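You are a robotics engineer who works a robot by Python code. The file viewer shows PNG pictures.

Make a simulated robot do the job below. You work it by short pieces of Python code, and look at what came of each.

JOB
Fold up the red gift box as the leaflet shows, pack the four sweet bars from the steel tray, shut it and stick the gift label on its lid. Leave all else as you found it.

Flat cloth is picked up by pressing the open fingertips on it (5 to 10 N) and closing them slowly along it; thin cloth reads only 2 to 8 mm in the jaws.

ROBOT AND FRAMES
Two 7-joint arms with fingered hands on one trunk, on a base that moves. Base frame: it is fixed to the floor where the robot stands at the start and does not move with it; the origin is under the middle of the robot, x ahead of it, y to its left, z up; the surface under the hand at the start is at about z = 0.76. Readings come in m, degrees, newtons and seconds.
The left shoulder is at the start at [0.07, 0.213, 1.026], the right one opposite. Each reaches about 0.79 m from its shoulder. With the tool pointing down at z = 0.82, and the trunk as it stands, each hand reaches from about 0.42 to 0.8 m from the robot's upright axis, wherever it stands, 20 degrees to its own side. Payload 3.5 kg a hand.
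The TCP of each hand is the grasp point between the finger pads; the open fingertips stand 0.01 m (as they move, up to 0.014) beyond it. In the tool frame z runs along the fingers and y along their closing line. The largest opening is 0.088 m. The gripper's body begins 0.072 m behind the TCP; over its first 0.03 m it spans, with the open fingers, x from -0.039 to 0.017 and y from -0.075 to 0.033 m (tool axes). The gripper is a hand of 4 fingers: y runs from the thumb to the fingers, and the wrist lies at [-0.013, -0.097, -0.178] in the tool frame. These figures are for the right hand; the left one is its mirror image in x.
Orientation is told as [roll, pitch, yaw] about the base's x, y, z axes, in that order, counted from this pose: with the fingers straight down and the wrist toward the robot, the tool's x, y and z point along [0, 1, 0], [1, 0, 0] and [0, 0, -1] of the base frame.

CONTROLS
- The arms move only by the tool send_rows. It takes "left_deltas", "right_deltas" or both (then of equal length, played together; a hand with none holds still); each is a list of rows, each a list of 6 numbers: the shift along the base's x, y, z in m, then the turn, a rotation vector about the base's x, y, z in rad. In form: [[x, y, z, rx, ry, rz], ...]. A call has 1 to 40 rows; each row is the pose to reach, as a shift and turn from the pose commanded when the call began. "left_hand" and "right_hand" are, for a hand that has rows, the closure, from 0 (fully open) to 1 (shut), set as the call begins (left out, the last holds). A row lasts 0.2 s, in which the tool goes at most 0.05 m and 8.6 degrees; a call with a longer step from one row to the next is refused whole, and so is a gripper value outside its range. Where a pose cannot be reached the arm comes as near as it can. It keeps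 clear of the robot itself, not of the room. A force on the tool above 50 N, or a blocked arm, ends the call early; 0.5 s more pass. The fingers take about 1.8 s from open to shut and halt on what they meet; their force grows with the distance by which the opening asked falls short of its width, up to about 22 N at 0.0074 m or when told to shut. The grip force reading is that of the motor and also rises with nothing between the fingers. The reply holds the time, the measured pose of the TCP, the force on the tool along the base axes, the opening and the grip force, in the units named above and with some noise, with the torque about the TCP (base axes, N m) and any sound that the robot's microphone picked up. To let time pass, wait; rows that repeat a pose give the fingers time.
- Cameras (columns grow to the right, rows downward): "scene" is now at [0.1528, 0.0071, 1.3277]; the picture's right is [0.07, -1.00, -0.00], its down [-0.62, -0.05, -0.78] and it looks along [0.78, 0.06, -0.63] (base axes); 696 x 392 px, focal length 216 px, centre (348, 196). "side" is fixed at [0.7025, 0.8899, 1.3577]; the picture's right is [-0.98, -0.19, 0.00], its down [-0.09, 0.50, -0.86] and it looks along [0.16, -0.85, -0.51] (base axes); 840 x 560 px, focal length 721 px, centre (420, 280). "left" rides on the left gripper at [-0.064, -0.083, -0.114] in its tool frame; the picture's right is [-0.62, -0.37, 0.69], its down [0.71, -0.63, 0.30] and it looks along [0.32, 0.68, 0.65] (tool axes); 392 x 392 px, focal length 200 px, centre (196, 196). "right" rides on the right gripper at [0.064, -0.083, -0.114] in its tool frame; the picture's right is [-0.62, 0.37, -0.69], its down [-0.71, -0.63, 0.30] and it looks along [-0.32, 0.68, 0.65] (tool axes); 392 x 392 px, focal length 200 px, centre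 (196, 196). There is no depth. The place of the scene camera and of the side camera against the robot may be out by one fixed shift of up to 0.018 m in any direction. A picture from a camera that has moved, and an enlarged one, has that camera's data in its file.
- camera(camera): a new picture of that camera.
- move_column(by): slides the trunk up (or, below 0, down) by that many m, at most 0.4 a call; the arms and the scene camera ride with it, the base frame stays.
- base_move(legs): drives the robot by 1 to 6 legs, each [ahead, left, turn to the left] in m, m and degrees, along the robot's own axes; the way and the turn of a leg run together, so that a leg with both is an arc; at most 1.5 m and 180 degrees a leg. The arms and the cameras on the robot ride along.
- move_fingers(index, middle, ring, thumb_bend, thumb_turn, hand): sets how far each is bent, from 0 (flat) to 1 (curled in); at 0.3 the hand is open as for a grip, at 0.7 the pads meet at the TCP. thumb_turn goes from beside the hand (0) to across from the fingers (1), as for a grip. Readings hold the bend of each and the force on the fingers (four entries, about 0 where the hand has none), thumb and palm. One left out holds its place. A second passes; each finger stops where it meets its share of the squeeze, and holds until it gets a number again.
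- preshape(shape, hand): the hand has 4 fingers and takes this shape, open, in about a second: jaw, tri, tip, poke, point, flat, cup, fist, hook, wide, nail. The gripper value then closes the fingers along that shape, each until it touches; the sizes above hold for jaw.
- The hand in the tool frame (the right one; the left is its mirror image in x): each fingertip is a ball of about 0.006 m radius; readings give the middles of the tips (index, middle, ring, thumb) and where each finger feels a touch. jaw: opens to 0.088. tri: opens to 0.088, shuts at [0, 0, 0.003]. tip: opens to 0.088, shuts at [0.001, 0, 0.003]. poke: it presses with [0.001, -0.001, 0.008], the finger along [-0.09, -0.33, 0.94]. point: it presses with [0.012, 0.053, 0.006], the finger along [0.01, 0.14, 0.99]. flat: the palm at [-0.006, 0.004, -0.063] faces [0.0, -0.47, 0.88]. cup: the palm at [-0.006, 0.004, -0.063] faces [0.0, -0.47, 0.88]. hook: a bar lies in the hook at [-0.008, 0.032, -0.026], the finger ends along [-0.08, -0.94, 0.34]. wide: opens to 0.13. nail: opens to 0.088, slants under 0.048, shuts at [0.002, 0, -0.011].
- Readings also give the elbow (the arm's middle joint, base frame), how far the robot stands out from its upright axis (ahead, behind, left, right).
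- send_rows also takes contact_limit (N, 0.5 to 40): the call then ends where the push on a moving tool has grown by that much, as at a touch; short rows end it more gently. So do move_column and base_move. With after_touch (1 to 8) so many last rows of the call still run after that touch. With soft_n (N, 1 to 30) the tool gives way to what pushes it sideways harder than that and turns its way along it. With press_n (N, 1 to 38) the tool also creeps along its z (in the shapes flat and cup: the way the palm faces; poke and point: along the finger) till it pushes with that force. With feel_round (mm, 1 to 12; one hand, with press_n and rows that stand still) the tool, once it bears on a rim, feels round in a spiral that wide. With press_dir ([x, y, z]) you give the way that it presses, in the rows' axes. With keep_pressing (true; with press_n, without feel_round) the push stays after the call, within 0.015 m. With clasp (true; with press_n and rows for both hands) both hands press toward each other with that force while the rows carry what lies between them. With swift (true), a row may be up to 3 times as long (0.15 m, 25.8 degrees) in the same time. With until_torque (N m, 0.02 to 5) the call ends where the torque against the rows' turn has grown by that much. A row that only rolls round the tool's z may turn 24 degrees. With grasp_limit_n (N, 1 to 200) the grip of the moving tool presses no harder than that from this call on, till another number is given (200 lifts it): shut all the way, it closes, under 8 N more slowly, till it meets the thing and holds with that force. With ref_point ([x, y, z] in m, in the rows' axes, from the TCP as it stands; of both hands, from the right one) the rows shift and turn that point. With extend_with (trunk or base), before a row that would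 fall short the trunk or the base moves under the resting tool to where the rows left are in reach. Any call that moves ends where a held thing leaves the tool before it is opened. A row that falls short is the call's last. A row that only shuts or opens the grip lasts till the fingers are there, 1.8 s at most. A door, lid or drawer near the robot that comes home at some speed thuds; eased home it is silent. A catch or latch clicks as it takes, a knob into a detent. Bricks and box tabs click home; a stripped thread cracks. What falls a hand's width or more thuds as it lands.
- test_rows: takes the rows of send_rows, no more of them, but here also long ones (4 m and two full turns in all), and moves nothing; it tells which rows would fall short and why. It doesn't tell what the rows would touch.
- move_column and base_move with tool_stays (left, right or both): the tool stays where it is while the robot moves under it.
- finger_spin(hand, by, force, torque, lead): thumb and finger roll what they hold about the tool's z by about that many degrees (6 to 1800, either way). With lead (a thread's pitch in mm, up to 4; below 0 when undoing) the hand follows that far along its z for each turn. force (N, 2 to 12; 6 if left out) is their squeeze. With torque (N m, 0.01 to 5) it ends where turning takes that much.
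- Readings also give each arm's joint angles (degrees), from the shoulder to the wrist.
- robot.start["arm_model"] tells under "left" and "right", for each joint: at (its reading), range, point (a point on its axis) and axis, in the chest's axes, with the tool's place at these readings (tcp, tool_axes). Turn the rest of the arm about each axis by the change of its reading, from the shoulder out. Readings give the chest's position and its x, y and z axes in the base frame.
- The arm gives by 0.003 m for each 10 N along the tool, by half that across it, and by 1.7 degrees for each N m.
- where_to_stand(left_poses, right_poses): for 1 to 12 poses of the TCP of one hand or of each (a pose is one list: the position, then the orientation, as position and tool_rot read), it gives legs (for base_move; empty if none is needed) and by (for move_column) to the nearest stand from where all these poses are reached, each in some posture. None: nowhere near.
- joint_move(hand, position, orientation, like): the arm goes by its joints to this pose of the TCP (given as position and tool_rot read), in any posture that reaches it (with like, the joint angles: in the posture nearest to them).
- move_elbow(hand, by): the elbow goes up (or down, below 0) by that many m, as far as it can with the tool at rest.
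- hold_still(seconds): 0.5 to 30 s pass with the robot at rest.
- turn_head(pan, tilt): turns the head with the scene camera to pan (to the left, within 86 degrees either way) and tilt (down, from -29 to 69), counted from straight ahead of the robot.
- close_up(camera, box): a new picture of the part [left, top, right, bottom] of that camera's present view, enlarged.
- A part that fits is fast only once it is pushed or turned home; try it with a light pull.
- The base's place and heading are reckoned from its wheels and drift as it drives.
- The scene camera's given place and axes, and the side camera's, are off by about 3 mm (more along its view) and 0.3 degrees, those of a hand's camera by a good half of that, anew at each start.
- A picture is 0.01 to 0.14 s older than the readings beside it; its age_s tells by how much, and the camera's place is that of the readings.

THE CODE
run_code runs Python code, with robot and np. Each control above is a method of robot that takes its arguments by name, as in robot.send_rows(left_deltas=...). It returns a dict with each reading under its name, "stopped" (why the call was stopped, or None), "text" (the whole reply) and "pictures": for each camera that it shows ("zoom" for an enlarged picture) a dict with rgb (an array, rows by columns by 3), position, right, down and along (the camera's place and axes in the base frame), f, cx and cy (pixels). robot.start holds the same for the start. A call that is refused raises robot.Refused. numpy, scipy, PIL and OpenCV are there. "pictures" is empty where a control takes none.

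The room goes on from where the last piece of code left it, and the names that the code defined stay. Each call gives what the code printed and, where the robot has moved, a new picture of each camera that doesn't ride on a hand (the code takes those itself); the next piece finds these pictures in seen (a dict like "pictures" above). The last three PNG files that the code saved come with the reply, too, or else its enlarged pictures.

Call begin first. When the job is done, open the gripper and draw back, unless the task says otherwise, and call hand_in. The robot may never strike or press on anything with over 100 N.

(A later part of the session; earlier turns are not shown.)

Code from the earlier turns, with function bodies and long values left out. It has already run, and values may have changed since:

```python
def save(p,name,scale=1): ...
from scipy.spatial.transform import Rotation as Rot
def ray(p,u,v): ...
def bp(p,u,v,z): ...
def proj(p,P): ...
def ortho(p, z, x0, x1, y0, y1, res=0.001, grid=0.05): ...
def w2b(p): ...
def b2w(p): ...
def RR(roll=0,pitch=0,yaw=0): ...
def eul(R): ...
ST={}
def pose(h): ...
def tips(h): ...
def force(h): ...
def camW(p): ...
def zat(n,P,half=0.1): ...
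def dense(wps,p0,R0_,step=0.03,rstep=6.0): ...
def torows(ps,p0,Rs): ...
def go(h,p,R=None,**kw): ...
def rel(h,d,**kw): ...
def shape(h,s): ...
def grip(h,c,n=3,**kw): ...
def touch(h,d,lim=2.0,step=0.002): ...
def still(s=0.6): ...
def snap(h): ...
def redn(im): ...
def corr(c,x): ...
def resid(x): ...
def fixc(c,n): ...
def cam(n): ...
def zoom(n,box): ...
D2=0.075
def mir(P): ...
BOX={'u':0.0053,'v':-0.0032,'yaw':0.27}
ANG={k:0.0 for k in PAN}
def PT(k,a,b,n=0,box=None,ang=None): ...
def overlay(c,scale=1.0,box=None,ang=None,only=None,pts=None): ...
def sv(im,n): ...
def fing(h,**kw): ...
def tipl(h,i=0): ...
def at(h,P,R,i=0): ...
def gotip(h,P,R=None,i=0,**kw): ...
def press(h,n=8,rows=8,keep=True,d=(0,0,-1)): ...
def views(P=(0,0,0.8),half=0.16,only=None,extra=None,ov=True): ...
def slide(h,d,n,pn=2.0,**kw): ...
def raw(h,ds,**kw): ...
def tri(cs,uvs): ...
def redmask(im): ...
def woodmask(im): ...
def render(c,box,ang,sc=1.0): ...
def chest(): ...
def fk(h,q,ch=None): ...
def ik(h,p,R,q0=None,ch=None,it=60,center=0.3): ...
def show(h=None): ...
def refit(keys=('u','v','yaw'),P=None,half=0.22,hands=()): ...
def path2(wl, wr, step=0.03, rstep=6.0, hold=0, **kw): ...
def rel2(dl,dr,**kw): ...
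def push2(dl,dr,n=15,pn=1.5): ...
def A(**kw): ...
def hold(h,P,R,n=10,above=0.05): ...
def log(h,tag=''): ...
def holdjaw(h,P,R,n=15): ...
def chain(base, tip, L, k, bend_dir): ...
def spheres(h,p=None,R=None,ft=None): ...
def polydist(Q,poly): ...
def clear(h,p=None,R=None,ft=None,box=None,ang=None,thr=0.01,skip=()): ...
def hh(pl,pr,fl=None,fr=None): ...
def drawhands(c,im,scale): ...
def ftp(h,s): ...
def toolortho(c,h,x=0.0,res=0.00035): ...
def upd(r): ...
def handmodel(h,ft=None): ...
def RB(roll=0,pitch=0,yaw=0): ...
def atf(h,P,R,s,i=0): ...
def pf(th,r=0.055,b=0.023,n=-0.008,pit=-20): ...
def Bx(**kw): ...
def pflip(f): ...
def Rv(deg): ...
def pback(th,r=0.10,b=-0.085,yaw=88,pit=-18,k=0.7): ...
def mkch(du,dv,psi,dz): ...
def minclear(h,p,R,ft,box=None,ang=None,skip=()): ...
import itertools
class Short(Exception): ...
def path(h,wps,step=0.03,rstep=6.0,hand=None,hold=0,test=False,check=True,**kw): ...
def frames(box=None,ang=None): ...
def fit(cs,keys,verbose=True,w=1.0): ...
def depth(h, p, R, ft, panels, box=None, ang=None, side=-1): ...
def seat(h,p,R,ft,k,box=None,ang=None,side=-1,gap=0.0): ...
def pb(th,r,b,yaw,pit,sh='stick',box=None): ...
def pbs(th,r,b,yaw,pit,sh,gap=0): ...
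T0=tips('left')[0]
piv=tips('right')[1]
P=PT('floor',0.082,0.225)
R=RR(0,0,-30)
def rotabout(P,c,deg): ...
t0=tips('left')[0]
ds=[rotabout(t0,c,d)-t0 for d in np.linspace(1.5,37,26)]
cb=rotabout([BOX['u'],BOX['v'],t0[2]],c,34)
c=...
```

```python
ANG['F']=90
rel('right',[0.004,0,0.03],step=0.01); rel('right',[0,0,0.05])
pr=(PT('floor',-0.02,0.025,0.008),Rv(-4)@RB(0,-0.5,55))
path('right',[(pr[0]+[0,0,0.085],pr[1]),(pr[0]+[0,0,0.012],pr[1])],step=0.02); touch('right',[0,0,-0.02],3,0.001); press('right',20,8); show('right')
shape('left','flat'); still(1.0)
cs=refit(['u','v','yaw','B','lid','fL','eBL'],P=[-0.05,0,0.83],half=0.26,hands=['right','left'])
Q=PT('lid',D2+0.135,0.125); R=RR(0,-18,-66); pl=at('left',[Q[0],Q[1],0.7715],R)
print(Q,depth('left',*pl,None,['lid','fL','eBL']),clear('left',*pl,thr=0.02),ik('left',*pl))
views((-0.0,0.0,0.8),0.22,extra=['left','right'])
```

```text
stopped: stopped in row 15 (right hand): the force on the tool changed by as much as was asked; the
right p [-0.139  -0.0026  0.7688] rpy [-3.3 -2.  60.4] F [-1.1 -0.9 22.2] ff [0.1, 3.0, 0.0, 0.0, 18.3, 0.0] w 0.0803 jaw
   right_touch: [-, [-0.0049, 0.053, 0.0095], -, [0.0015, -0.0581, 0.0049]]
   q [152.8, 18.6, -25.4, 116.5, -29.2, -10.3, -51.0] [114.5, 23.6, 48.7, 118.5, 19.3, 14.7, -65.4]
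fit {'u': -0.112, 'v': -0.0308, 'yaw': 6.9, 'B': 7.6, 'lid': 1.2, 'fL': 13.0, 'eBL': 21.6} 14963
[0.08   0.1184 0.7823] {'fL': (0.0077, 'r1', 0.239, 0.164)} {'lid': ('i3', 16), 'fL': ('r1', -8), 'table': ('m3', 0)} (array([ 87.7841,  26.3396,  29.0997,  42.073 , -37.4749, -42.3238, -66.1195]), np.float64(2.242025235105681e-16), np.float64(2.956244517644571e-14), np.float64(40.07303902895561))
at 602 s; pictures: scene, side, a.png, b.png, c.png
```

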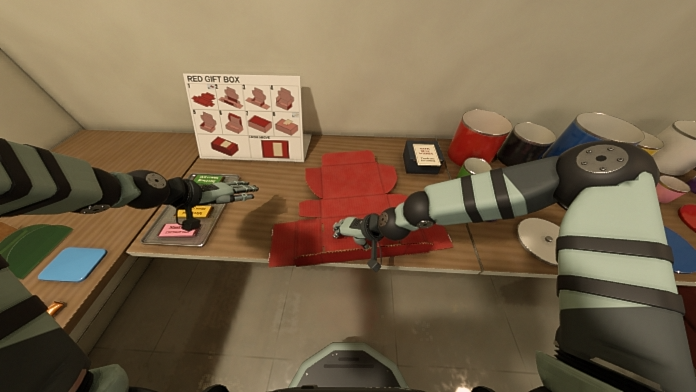

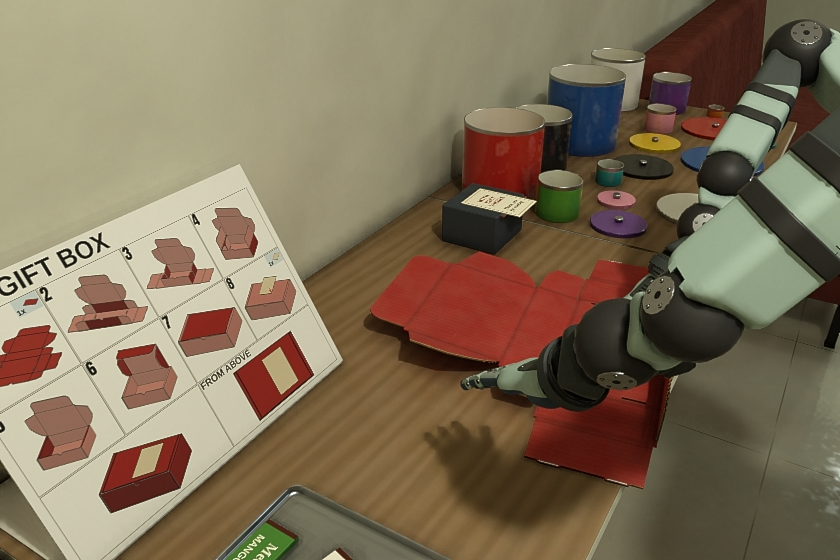

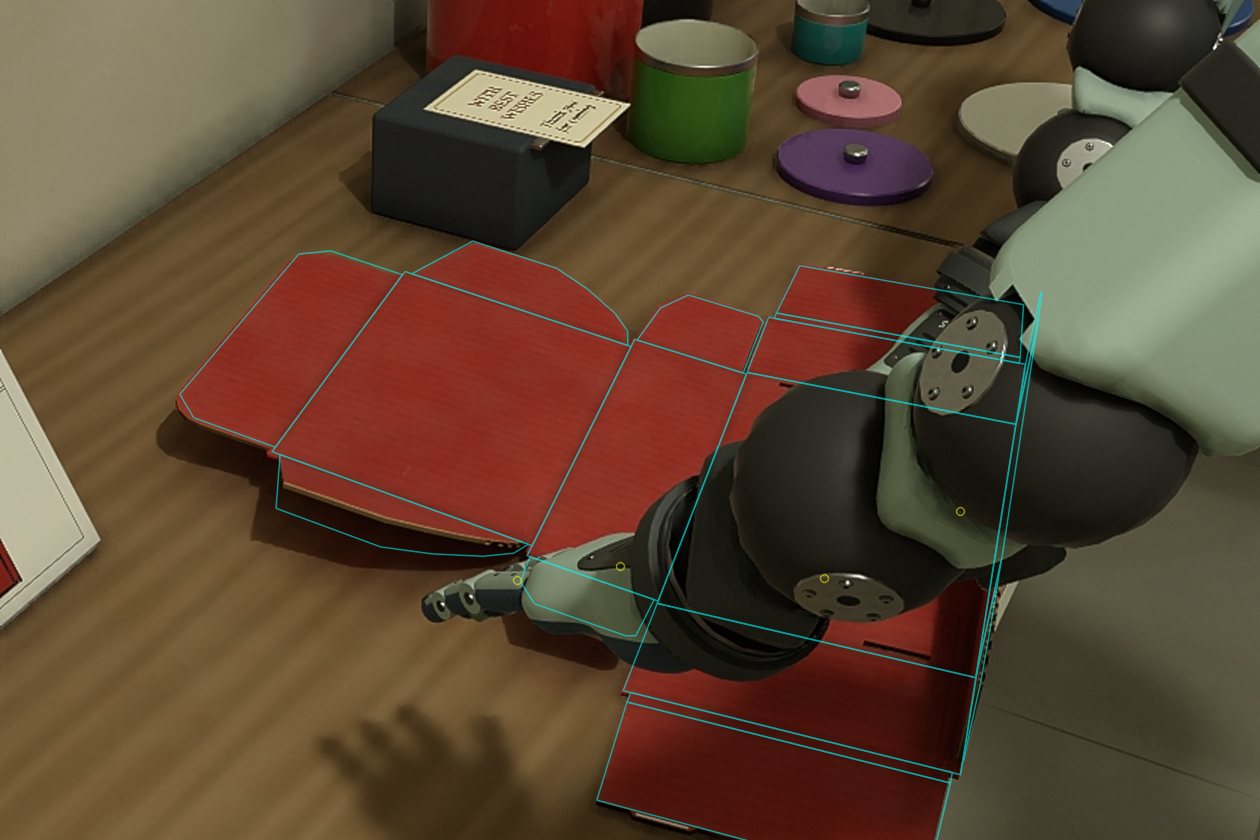

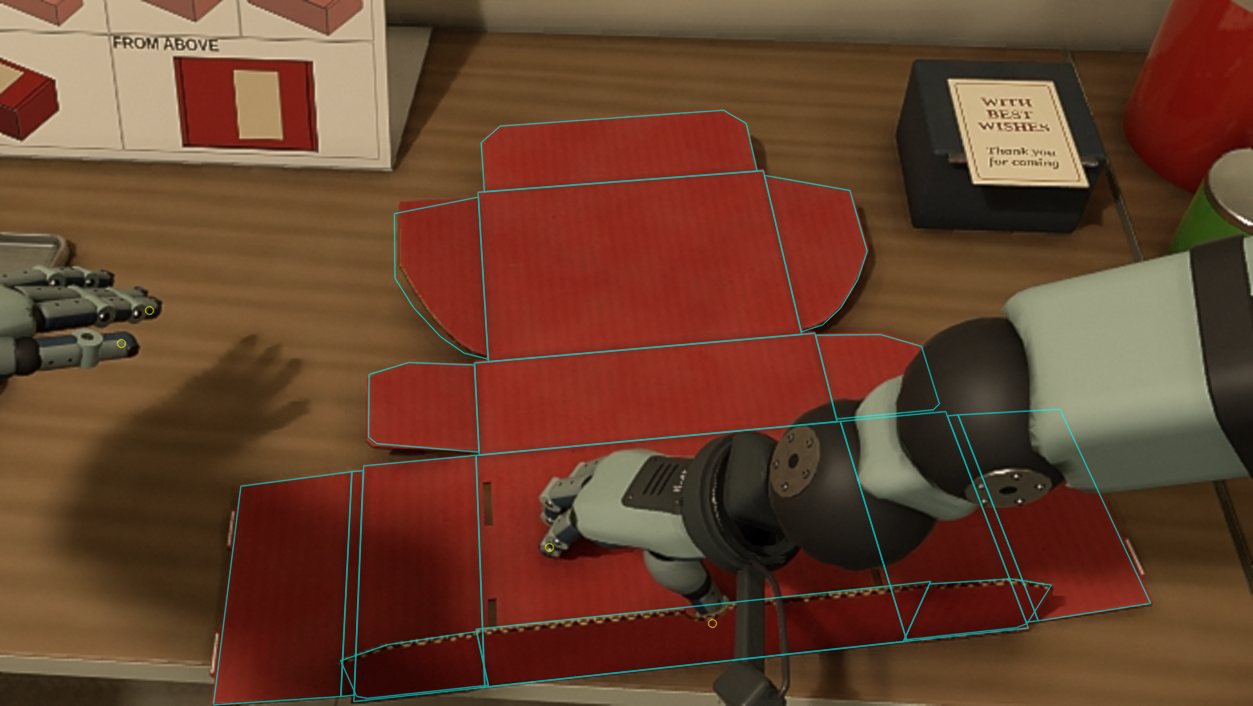

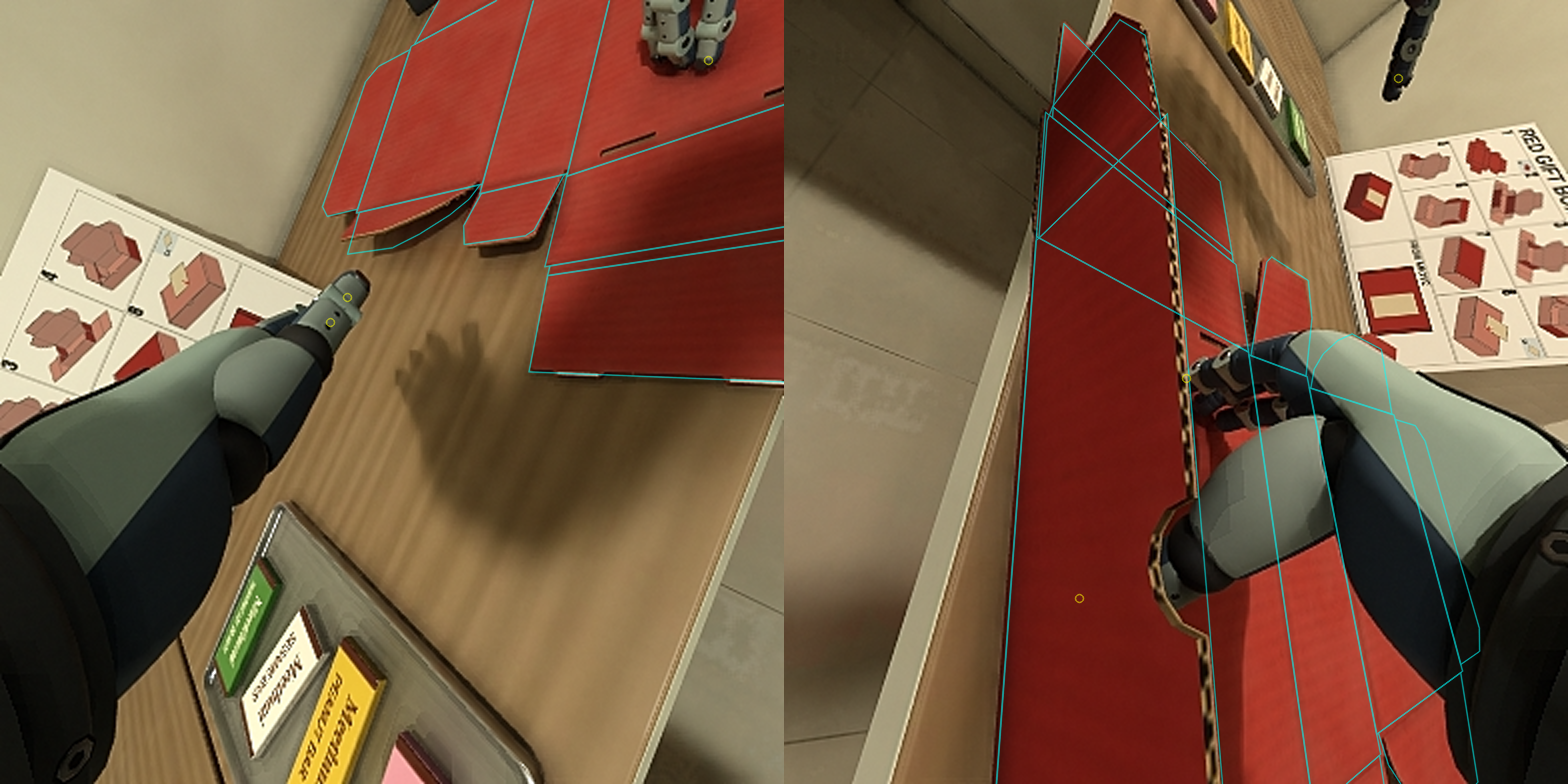

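```python
ANG['fL']=28
p,R=pose('right'); Rn=Rv(-4)@RB(0,1.8,53.5); go('right',p+[0,0,0.001],Rn,check=False); press('right',20,8); show('right')
def pb(th,r,b,yawrel,pit,sh='flat',gap=0.0,rho=0):
    a=A(B=th,lid=3); R=Rv(rho)@RB(0,pit,yawrel)
    p,R=atf('left',PT('lid',D2+r,b,-0.01,None,a),R,sh); d=depth('left',p,R,ftp('left',sh),['lid','B'],None,a)
    n=frames(None,a)['lid'][0][:,2]; return (p-n*(max(v[0] for v in d.values())+gap),R),a
plan=[(16,.135,.095,-76,-22,0),(26,.13,.08,-80,-26,-8),(38,.125,.065,-84,-30,-15),(52,.12,.05,-88,-32,-20),(66,.11,.045,-92,-30,-20),(80,.11,.04,-95,-26,-20),(95,.11,.04,-97,-22,-20),(108,.11,.04,-97,-20,-20)]
q=None
for th,r,b,y,pit,rho in plan:
    pl,a=pb(th,r,b,y,pit,rho=rho); q,e1,e2,m=ik('left',*pl,q)
    print(th,depth('left',*pl,None,['lid','fL','eBL','B'],None,a),clear('left',*pl,None,None,a,thr=0.02).get('table'),q.round(),round(e1,3),round(m),clear('right',ang=a,thr=0.02).get('T'))
```

```text
right p [-0.1399 -0.0024  0.7697] rpy [-2.9 -1.7 60.6] F [-2.9 -3.5 20. ] ff [0.1, 10.5, 0.0, 0.1, 9.6, 0.0] w 0.0767 jaw
   right_touch: [-, [-0.0058, 0.0521, 0.0102], -, [0.0033, -0.0548, 0.0057]]
   q [152.8, 18.6, -25.4, 116.4, -29.2, -10.3, -51.0] [114.8, 23.3, 48.7, 118.1, 19.7, 13.9, -64.9]
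16 {'lid': (-0.0027, 'i2', 0.209, 0.107), 'fL': (-0.002, 'm1', 0.228, 0.119)} ('m3', 16) [ 83.  24.  40.  37. -33. -48. -71.] 0.0 35 None
26 {'lid': (-0.0021, 'm1', 0.224, 0.108), 'fL': (-0.0019, 'm1', 0.224, 0.103)} None [ 82.  25.  46.  38. -34. -48. -81.] 0.0 36 None
38 {'lid': (-0.0001, 't3', 0.174, 0.101), 'fL': (-0.0027, 't3', 0.177, 0.105)} None [ 83.  25.  46.  41. -38. -47. -86.] 0.0 39 None
52 {'lid': (0.0001, 't3', 0.173, 0.088), 'fL': (-0.005, 't2', 0.177, 0.099)} None [ 87.  26.  43.  47. -42. -44. -89.] 0.0 42 None
66 {'lid': (0.0003, 't3', 0.169, 0.084), 'fL': (-0.0098, 't2', 0.176, 0.102)} None [ 95.  26.  35.  56. -42. -41. -90.] 0.0 42 None
80 {'lid': (0.0005, 't3', 0.177, 0.081), 'fL': (-0.0138, 't2', 0.183, 0.097)} None [105.  25.  27.  67. -40. -37. -91.] 0.0 44 None
95 {'lid': (0.0006, 't3', 0.185, 0.081), 'fL': (-0.0182, 't2', 0.192, 0.102)} None [115.  24.  19.  80. -37. -32. -93.] 0.0 47 None
108 {'lid': (0.0007, 't3', 0.19, 0.081), 'fL': (-0.0194, 't2', 0.195, 0.101)} None [122.  24.  16.  90. -35. -27. -96.] 0.0 47 None
at 607 s; pictures: scene, side
```

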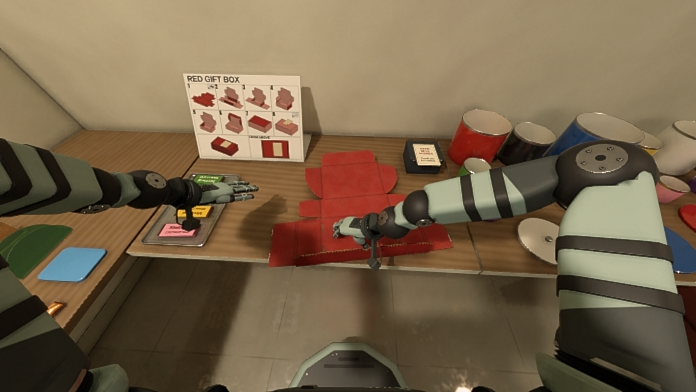

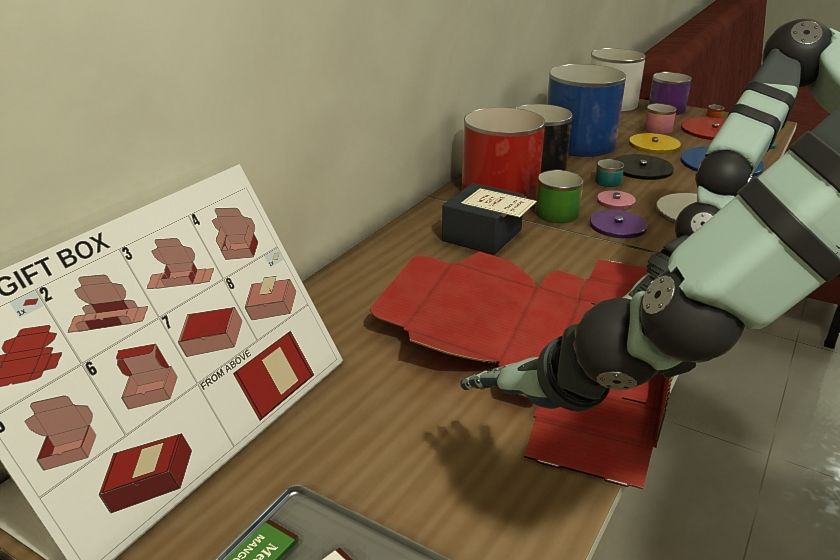

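```python
Q=PT('lid',D2+0.135,0.11); R=RR(0,-18,-68); pl=at('left',[Q[0],Q[1],0.7735],R)
path('left',[(pl[0]+[-0.03,0.10,0.06],R),(pl[0]+[-0.025,0.075,0.0],R)],step=0.02); path('left',[pl],step=0.01); log('left','in')
plan=[(16,.135,.095,-76,-22,0),(26,.13,.08,-80,-26,-8),(38,.125,.06,-84,-30,-15),(52,.12,.04,-88,-32,-20),(66,.11,.03,-92,-30,-20),(80,.11,.02,-95,-26,-20),(95,.11,.015,-97,-22,-20),(108,.11,.015,-97,-20,-20)]
path('left',[pb(th,r,b,y,pit,rho=rho)[0] for th,r,b,y,pit,rho in plan[:4]],step=0.008,rstep=2); log('left',52)
ANG.update(B=50,lid=5)
cs=refit(['u','v','yaw','B','lid'],P=[-0.05,0,0.85],half=0.26,hands=['right'])
views((-0.05,0.0,0.85),0.22,extra=['left','right'])
```

```text
in F [ 0.4 -0.4 -0.8] ff [0.0, 0.0, 0.0, 0.0, 0.0, 0.0] hold [-2.7 -2.1 19.2]
52 F [ 3.8 10.3  0.6] ff [0.0, 0.1, 0.0, 0.0, 11.6, 0.0] hold [-4.6 -5.1 19.1]
fit {'u': -0.1203, 'v': -0.0396, 'yaw': -0.7, 'B': 55.8, 'lid': 2.2} 17498
at 628 s; pictures: scene, side, a.png, b.png, c.png
```

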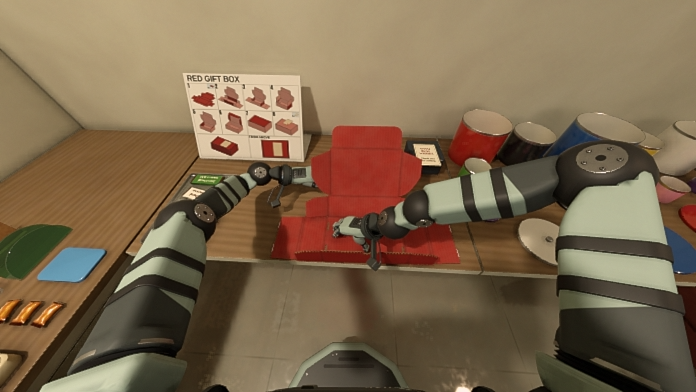

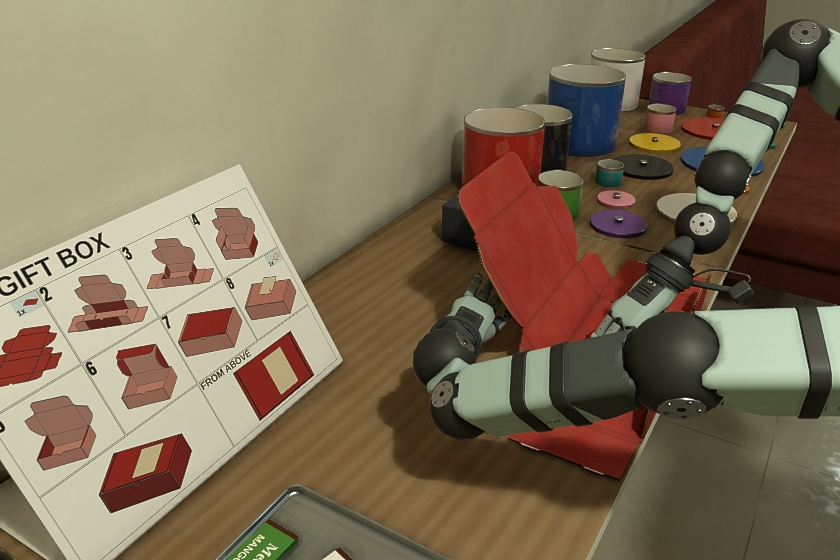

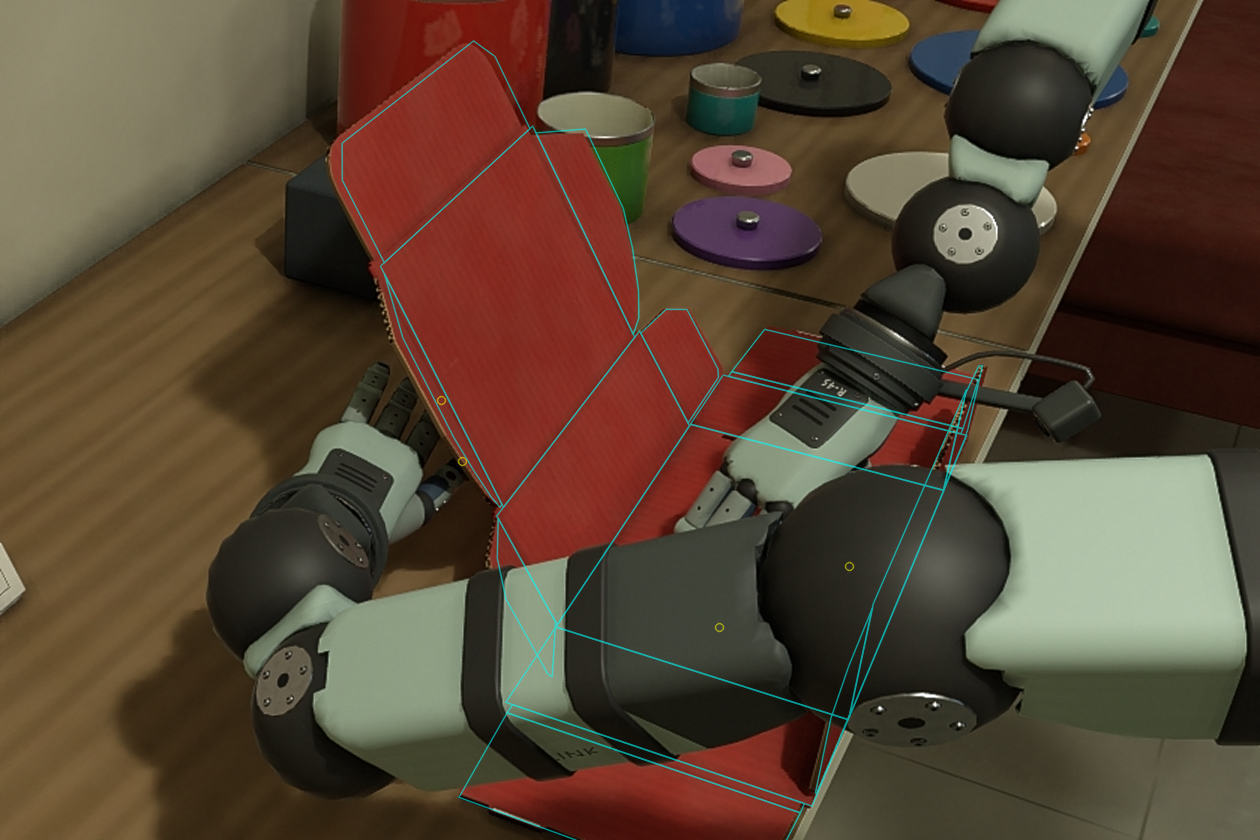

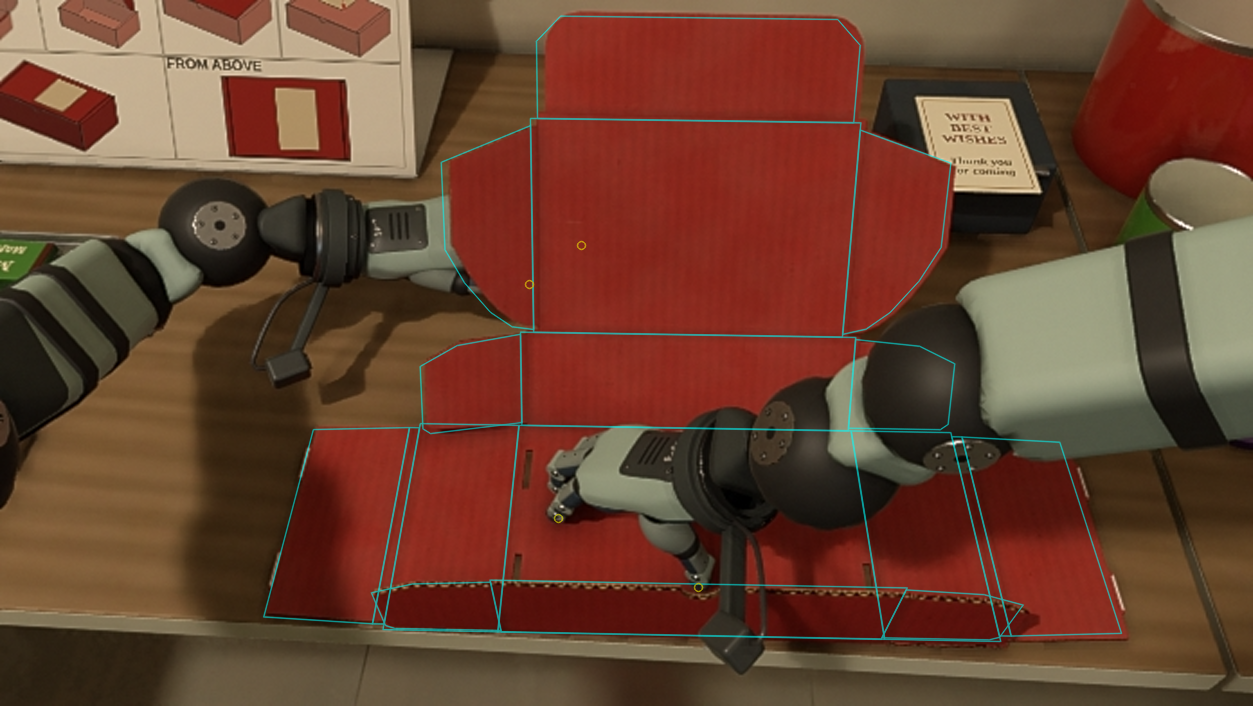

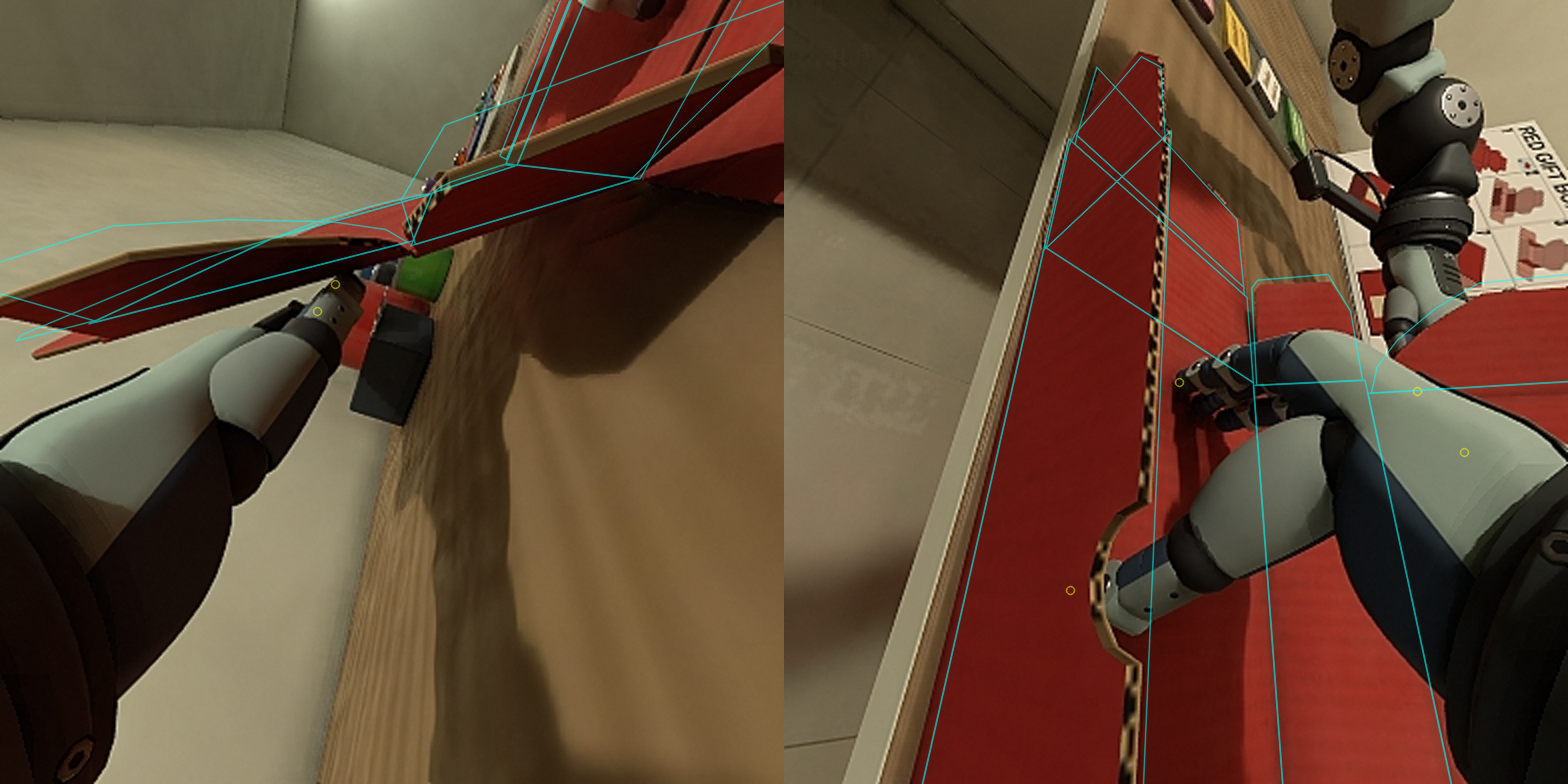

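```python
n=frames()['lid'][0][:,2]
rel('left',[0,0.012,0],step=0.006); log('left')
p,R=pose('left'); go('left',p+[0.018,0.0,-0.025],R,step=0.008); log('left')
ANG.update(B=35,lid=0,fL=22,eBL=12)
cs=refit(['u','v','yaw','B','lid','fL','T'],P=[-0.05,0,0.85],half=0.26,hands=['right','left'])
views((-0.05,0.0,0.85),0.22,extra=['left','right']); show()
```

```text
F [ 0.6  1.3 -0.8] ff [0.0, 0.0, 0.0, 0.0, 1.9, 0.0] hold [ 1.1 -0.3 18.5]
 F [ 0.9  0.4 -0.6] ff [0.8, 0.0, 0.0, 0.0, 0.0, 0.0] hold [-0.3  0.4 18.9]
fit {'u': -0.122, 'v': -0.0388, 'yaw': -1.3, 'B': 39.7, 'lid': -4.8, 'fL': 28.7, 'T': 6.6} 29528
left p [0.0841 0.1003 0.7684] rpy [ 23.9 -30.6 -93.6] F [ 0.9  0.4 -0.6] ff [0.8, 0.0, 0.0, 0.0, 0.0, 0.0] w 0.0002 flat
right p [-0.1392 -0.0026  0.7705] rpy [-3.  -1.5 60.4] F [-0.3  0.4 18.9] ff [0.0, 8.4, 0.0, 0.0, 10.9, 0.0] w 0.0769 jaw
   left_touch: [[-0.0119, 0.0707, -0.0396], -, -, -]
   right_touch: [-, [-0.006, 0.053, 0.0088], -, [0.003, -0.0554, 0.0067]]
   q [74.4, 17.0, 52.0, 20.7, -46.9, -56.2, -83.1] [114.9, 23.1, 48.8, 118.0, 19.8, 14.0, -64.7]
at 641 s; pictures: scene, side, a.png, b.png, c.png
```

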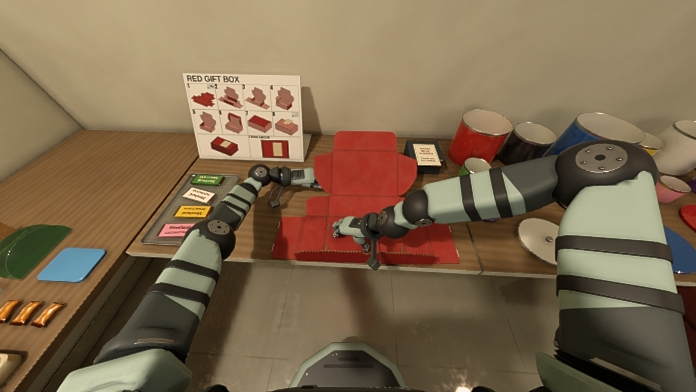

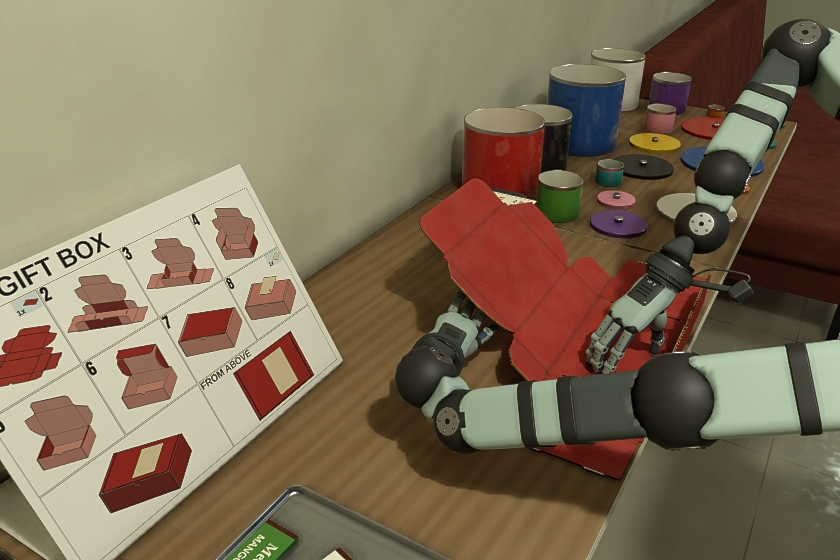

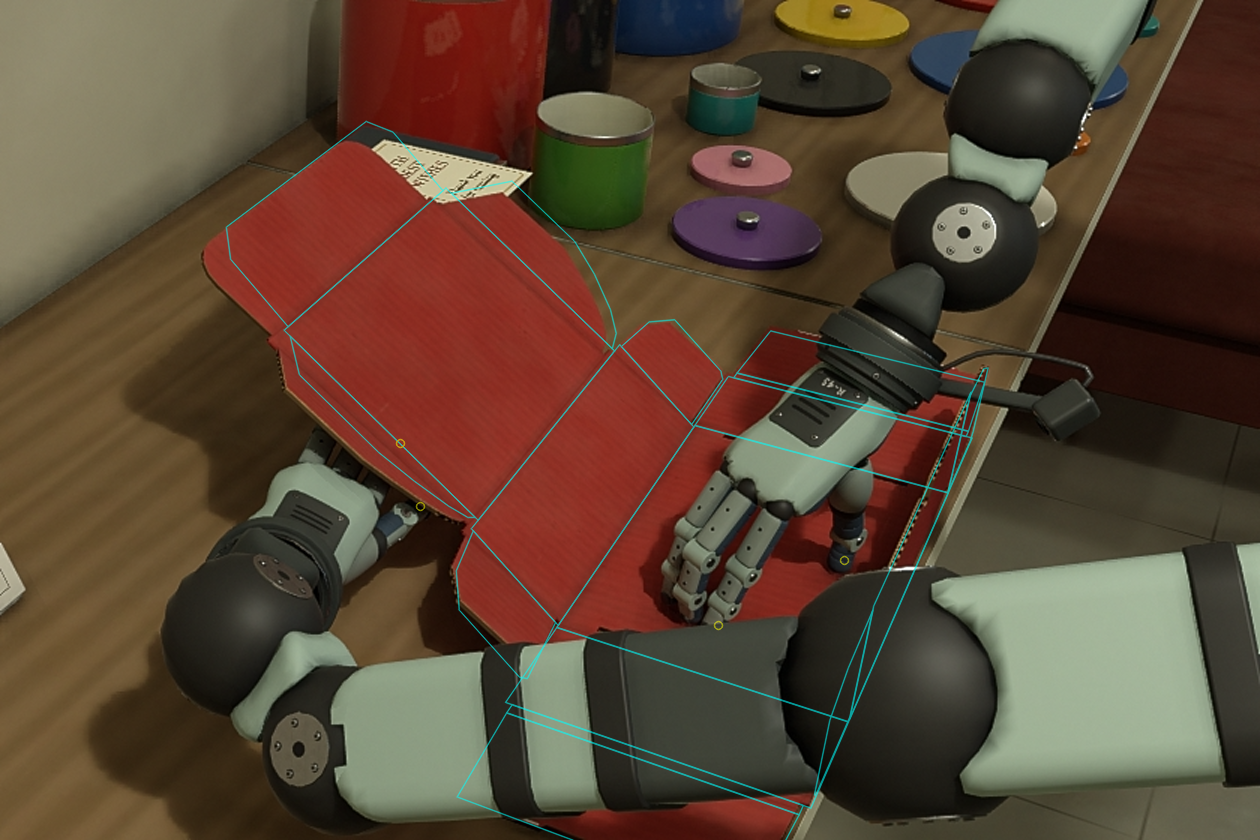

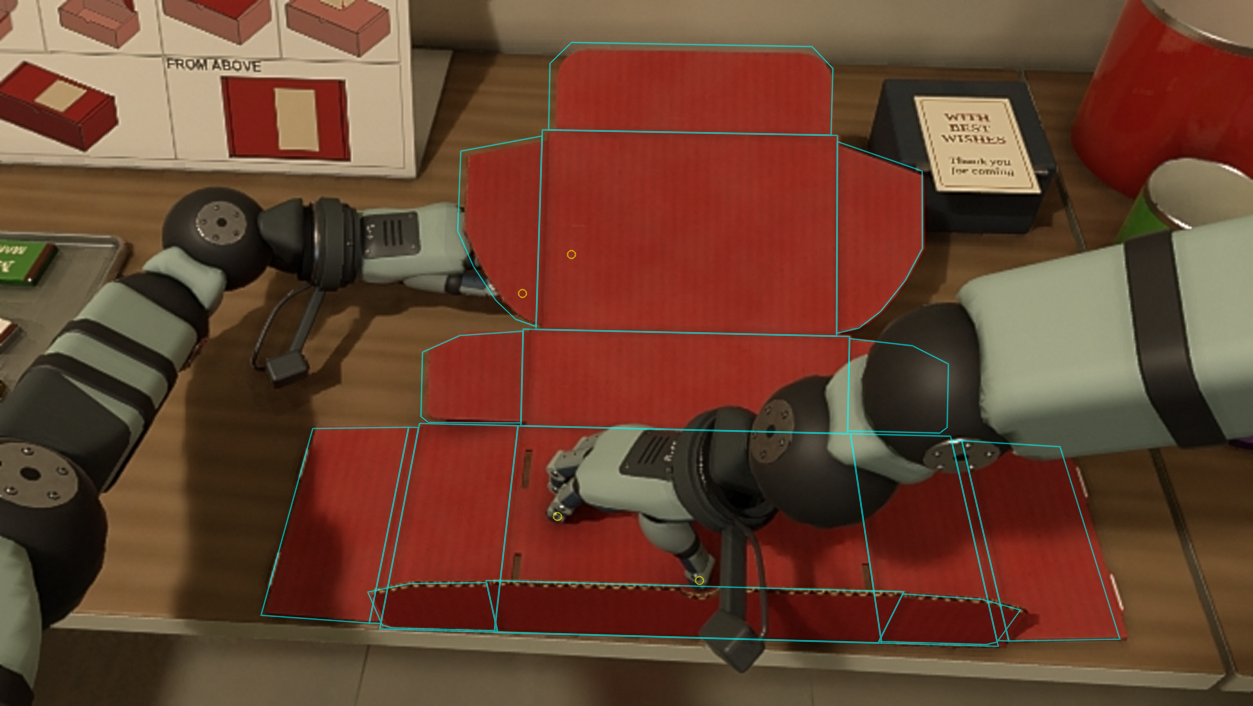

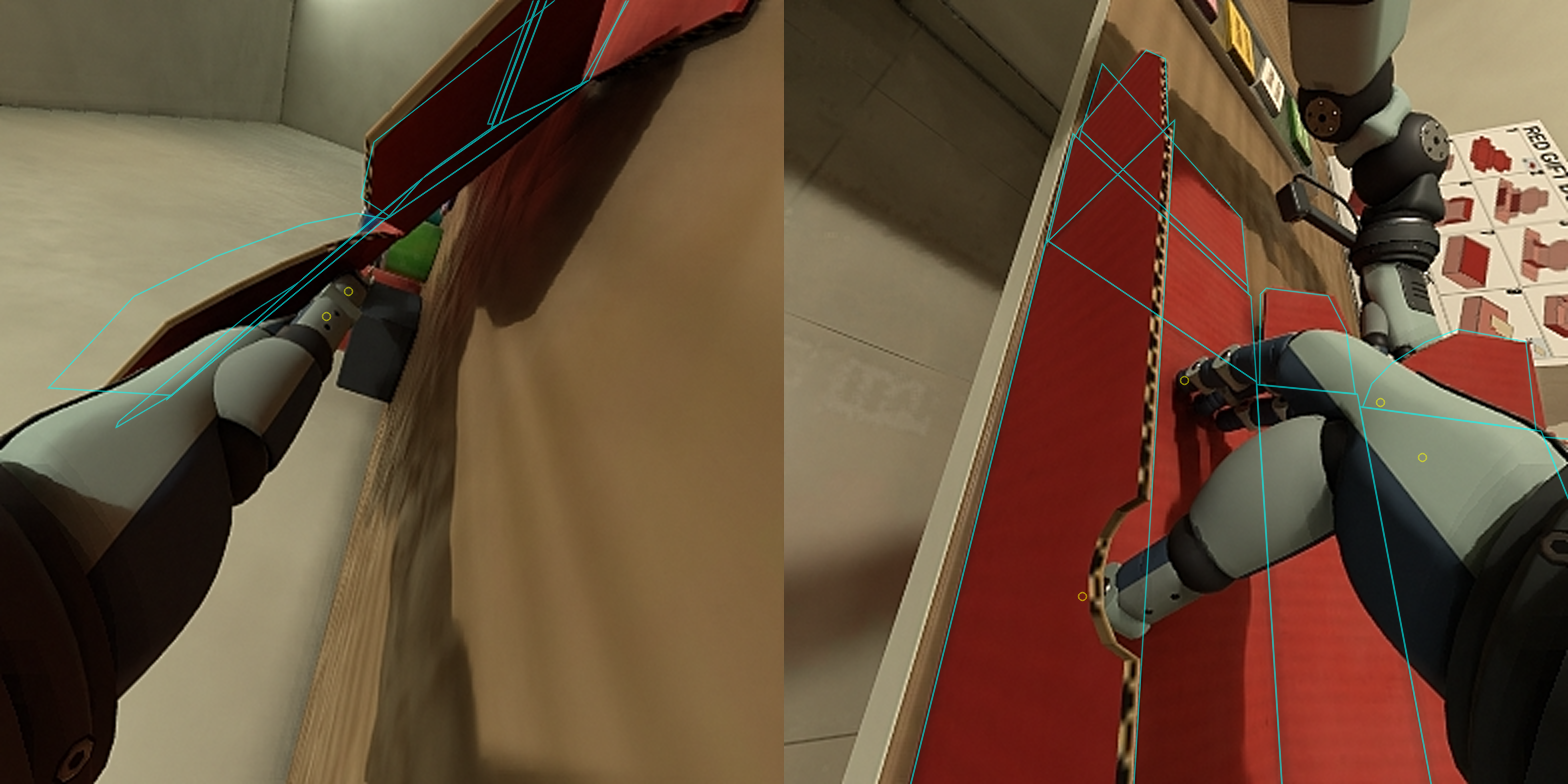

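```python
ANG.update(B=36,lid=-2,fL=26,T=0,eBL=14)
cs=refit(['u','v','yaw','B','lid'],P=[-0.05,0,0.85],half=0.26,hands=['right'])
rel('left',[0,-0.04,0.0],step=0.008); log('left')
plan=[(52,.12,.03,-85,-32,-20),(66,.11,.025,-88,-30,-20),(80,.11,.02,-91,-26,-20),(95,.11,.015,-94,-22,-20),(108,.11,.015,-95,-20,-20)]
for th,r,b,y,pit,rho in plan[:3]:
    path('left',[pb(th,r,b,y,pit,rho=rho)[0]],step=0.008,rstep=2,contact_limit=7); log('left',th)
ANG.update(B=78,lid=5)
cs=refit(['u','v','yaw','B','lid'],P=[-0.05,0,0.88],half=0.26,hands=['right'])
views((-0.05,0.0,0.88),0.22,extra=['left','right'])
```

```text
fit {'u': -0.1216, 'v': -0.04, 'yaw': -1.4, 'B': 37.0, 'lid': -2.4} 18539
 F [-0.1  0.6 -0.4] ff [0.6, 0.0, 0.0, 0.1, 0.1, 0.0] hold [ 1.2  0.3 19.6]
52 F [ 1.6  0.3 -0.5] ff [0.1, 0.0, 0.0, 0.0, 1.4, 0.0] hold [ 0.9 -1.6 18.9]
66 F [ 2.6  0.7 -1.2] ff [0.0, 0.0, 0.1, 0.0, 2.7, 0.0] hold [-0.6 -1.  19.7]
80 F [ 2.4  0.4 -0.7] ff [0.0, 0.1, 0.2, 0.0, 1.8, 0.0] hold [ 1.5 -1.8 20. ]
fit {'u': -0.1217, 'v': -0.0398, 'yaw': -1.3, 'B': 80.7, 'lid': 2.7} 17782
at 662 s; pictures: scene, side, a.png, b.png, c.png
```

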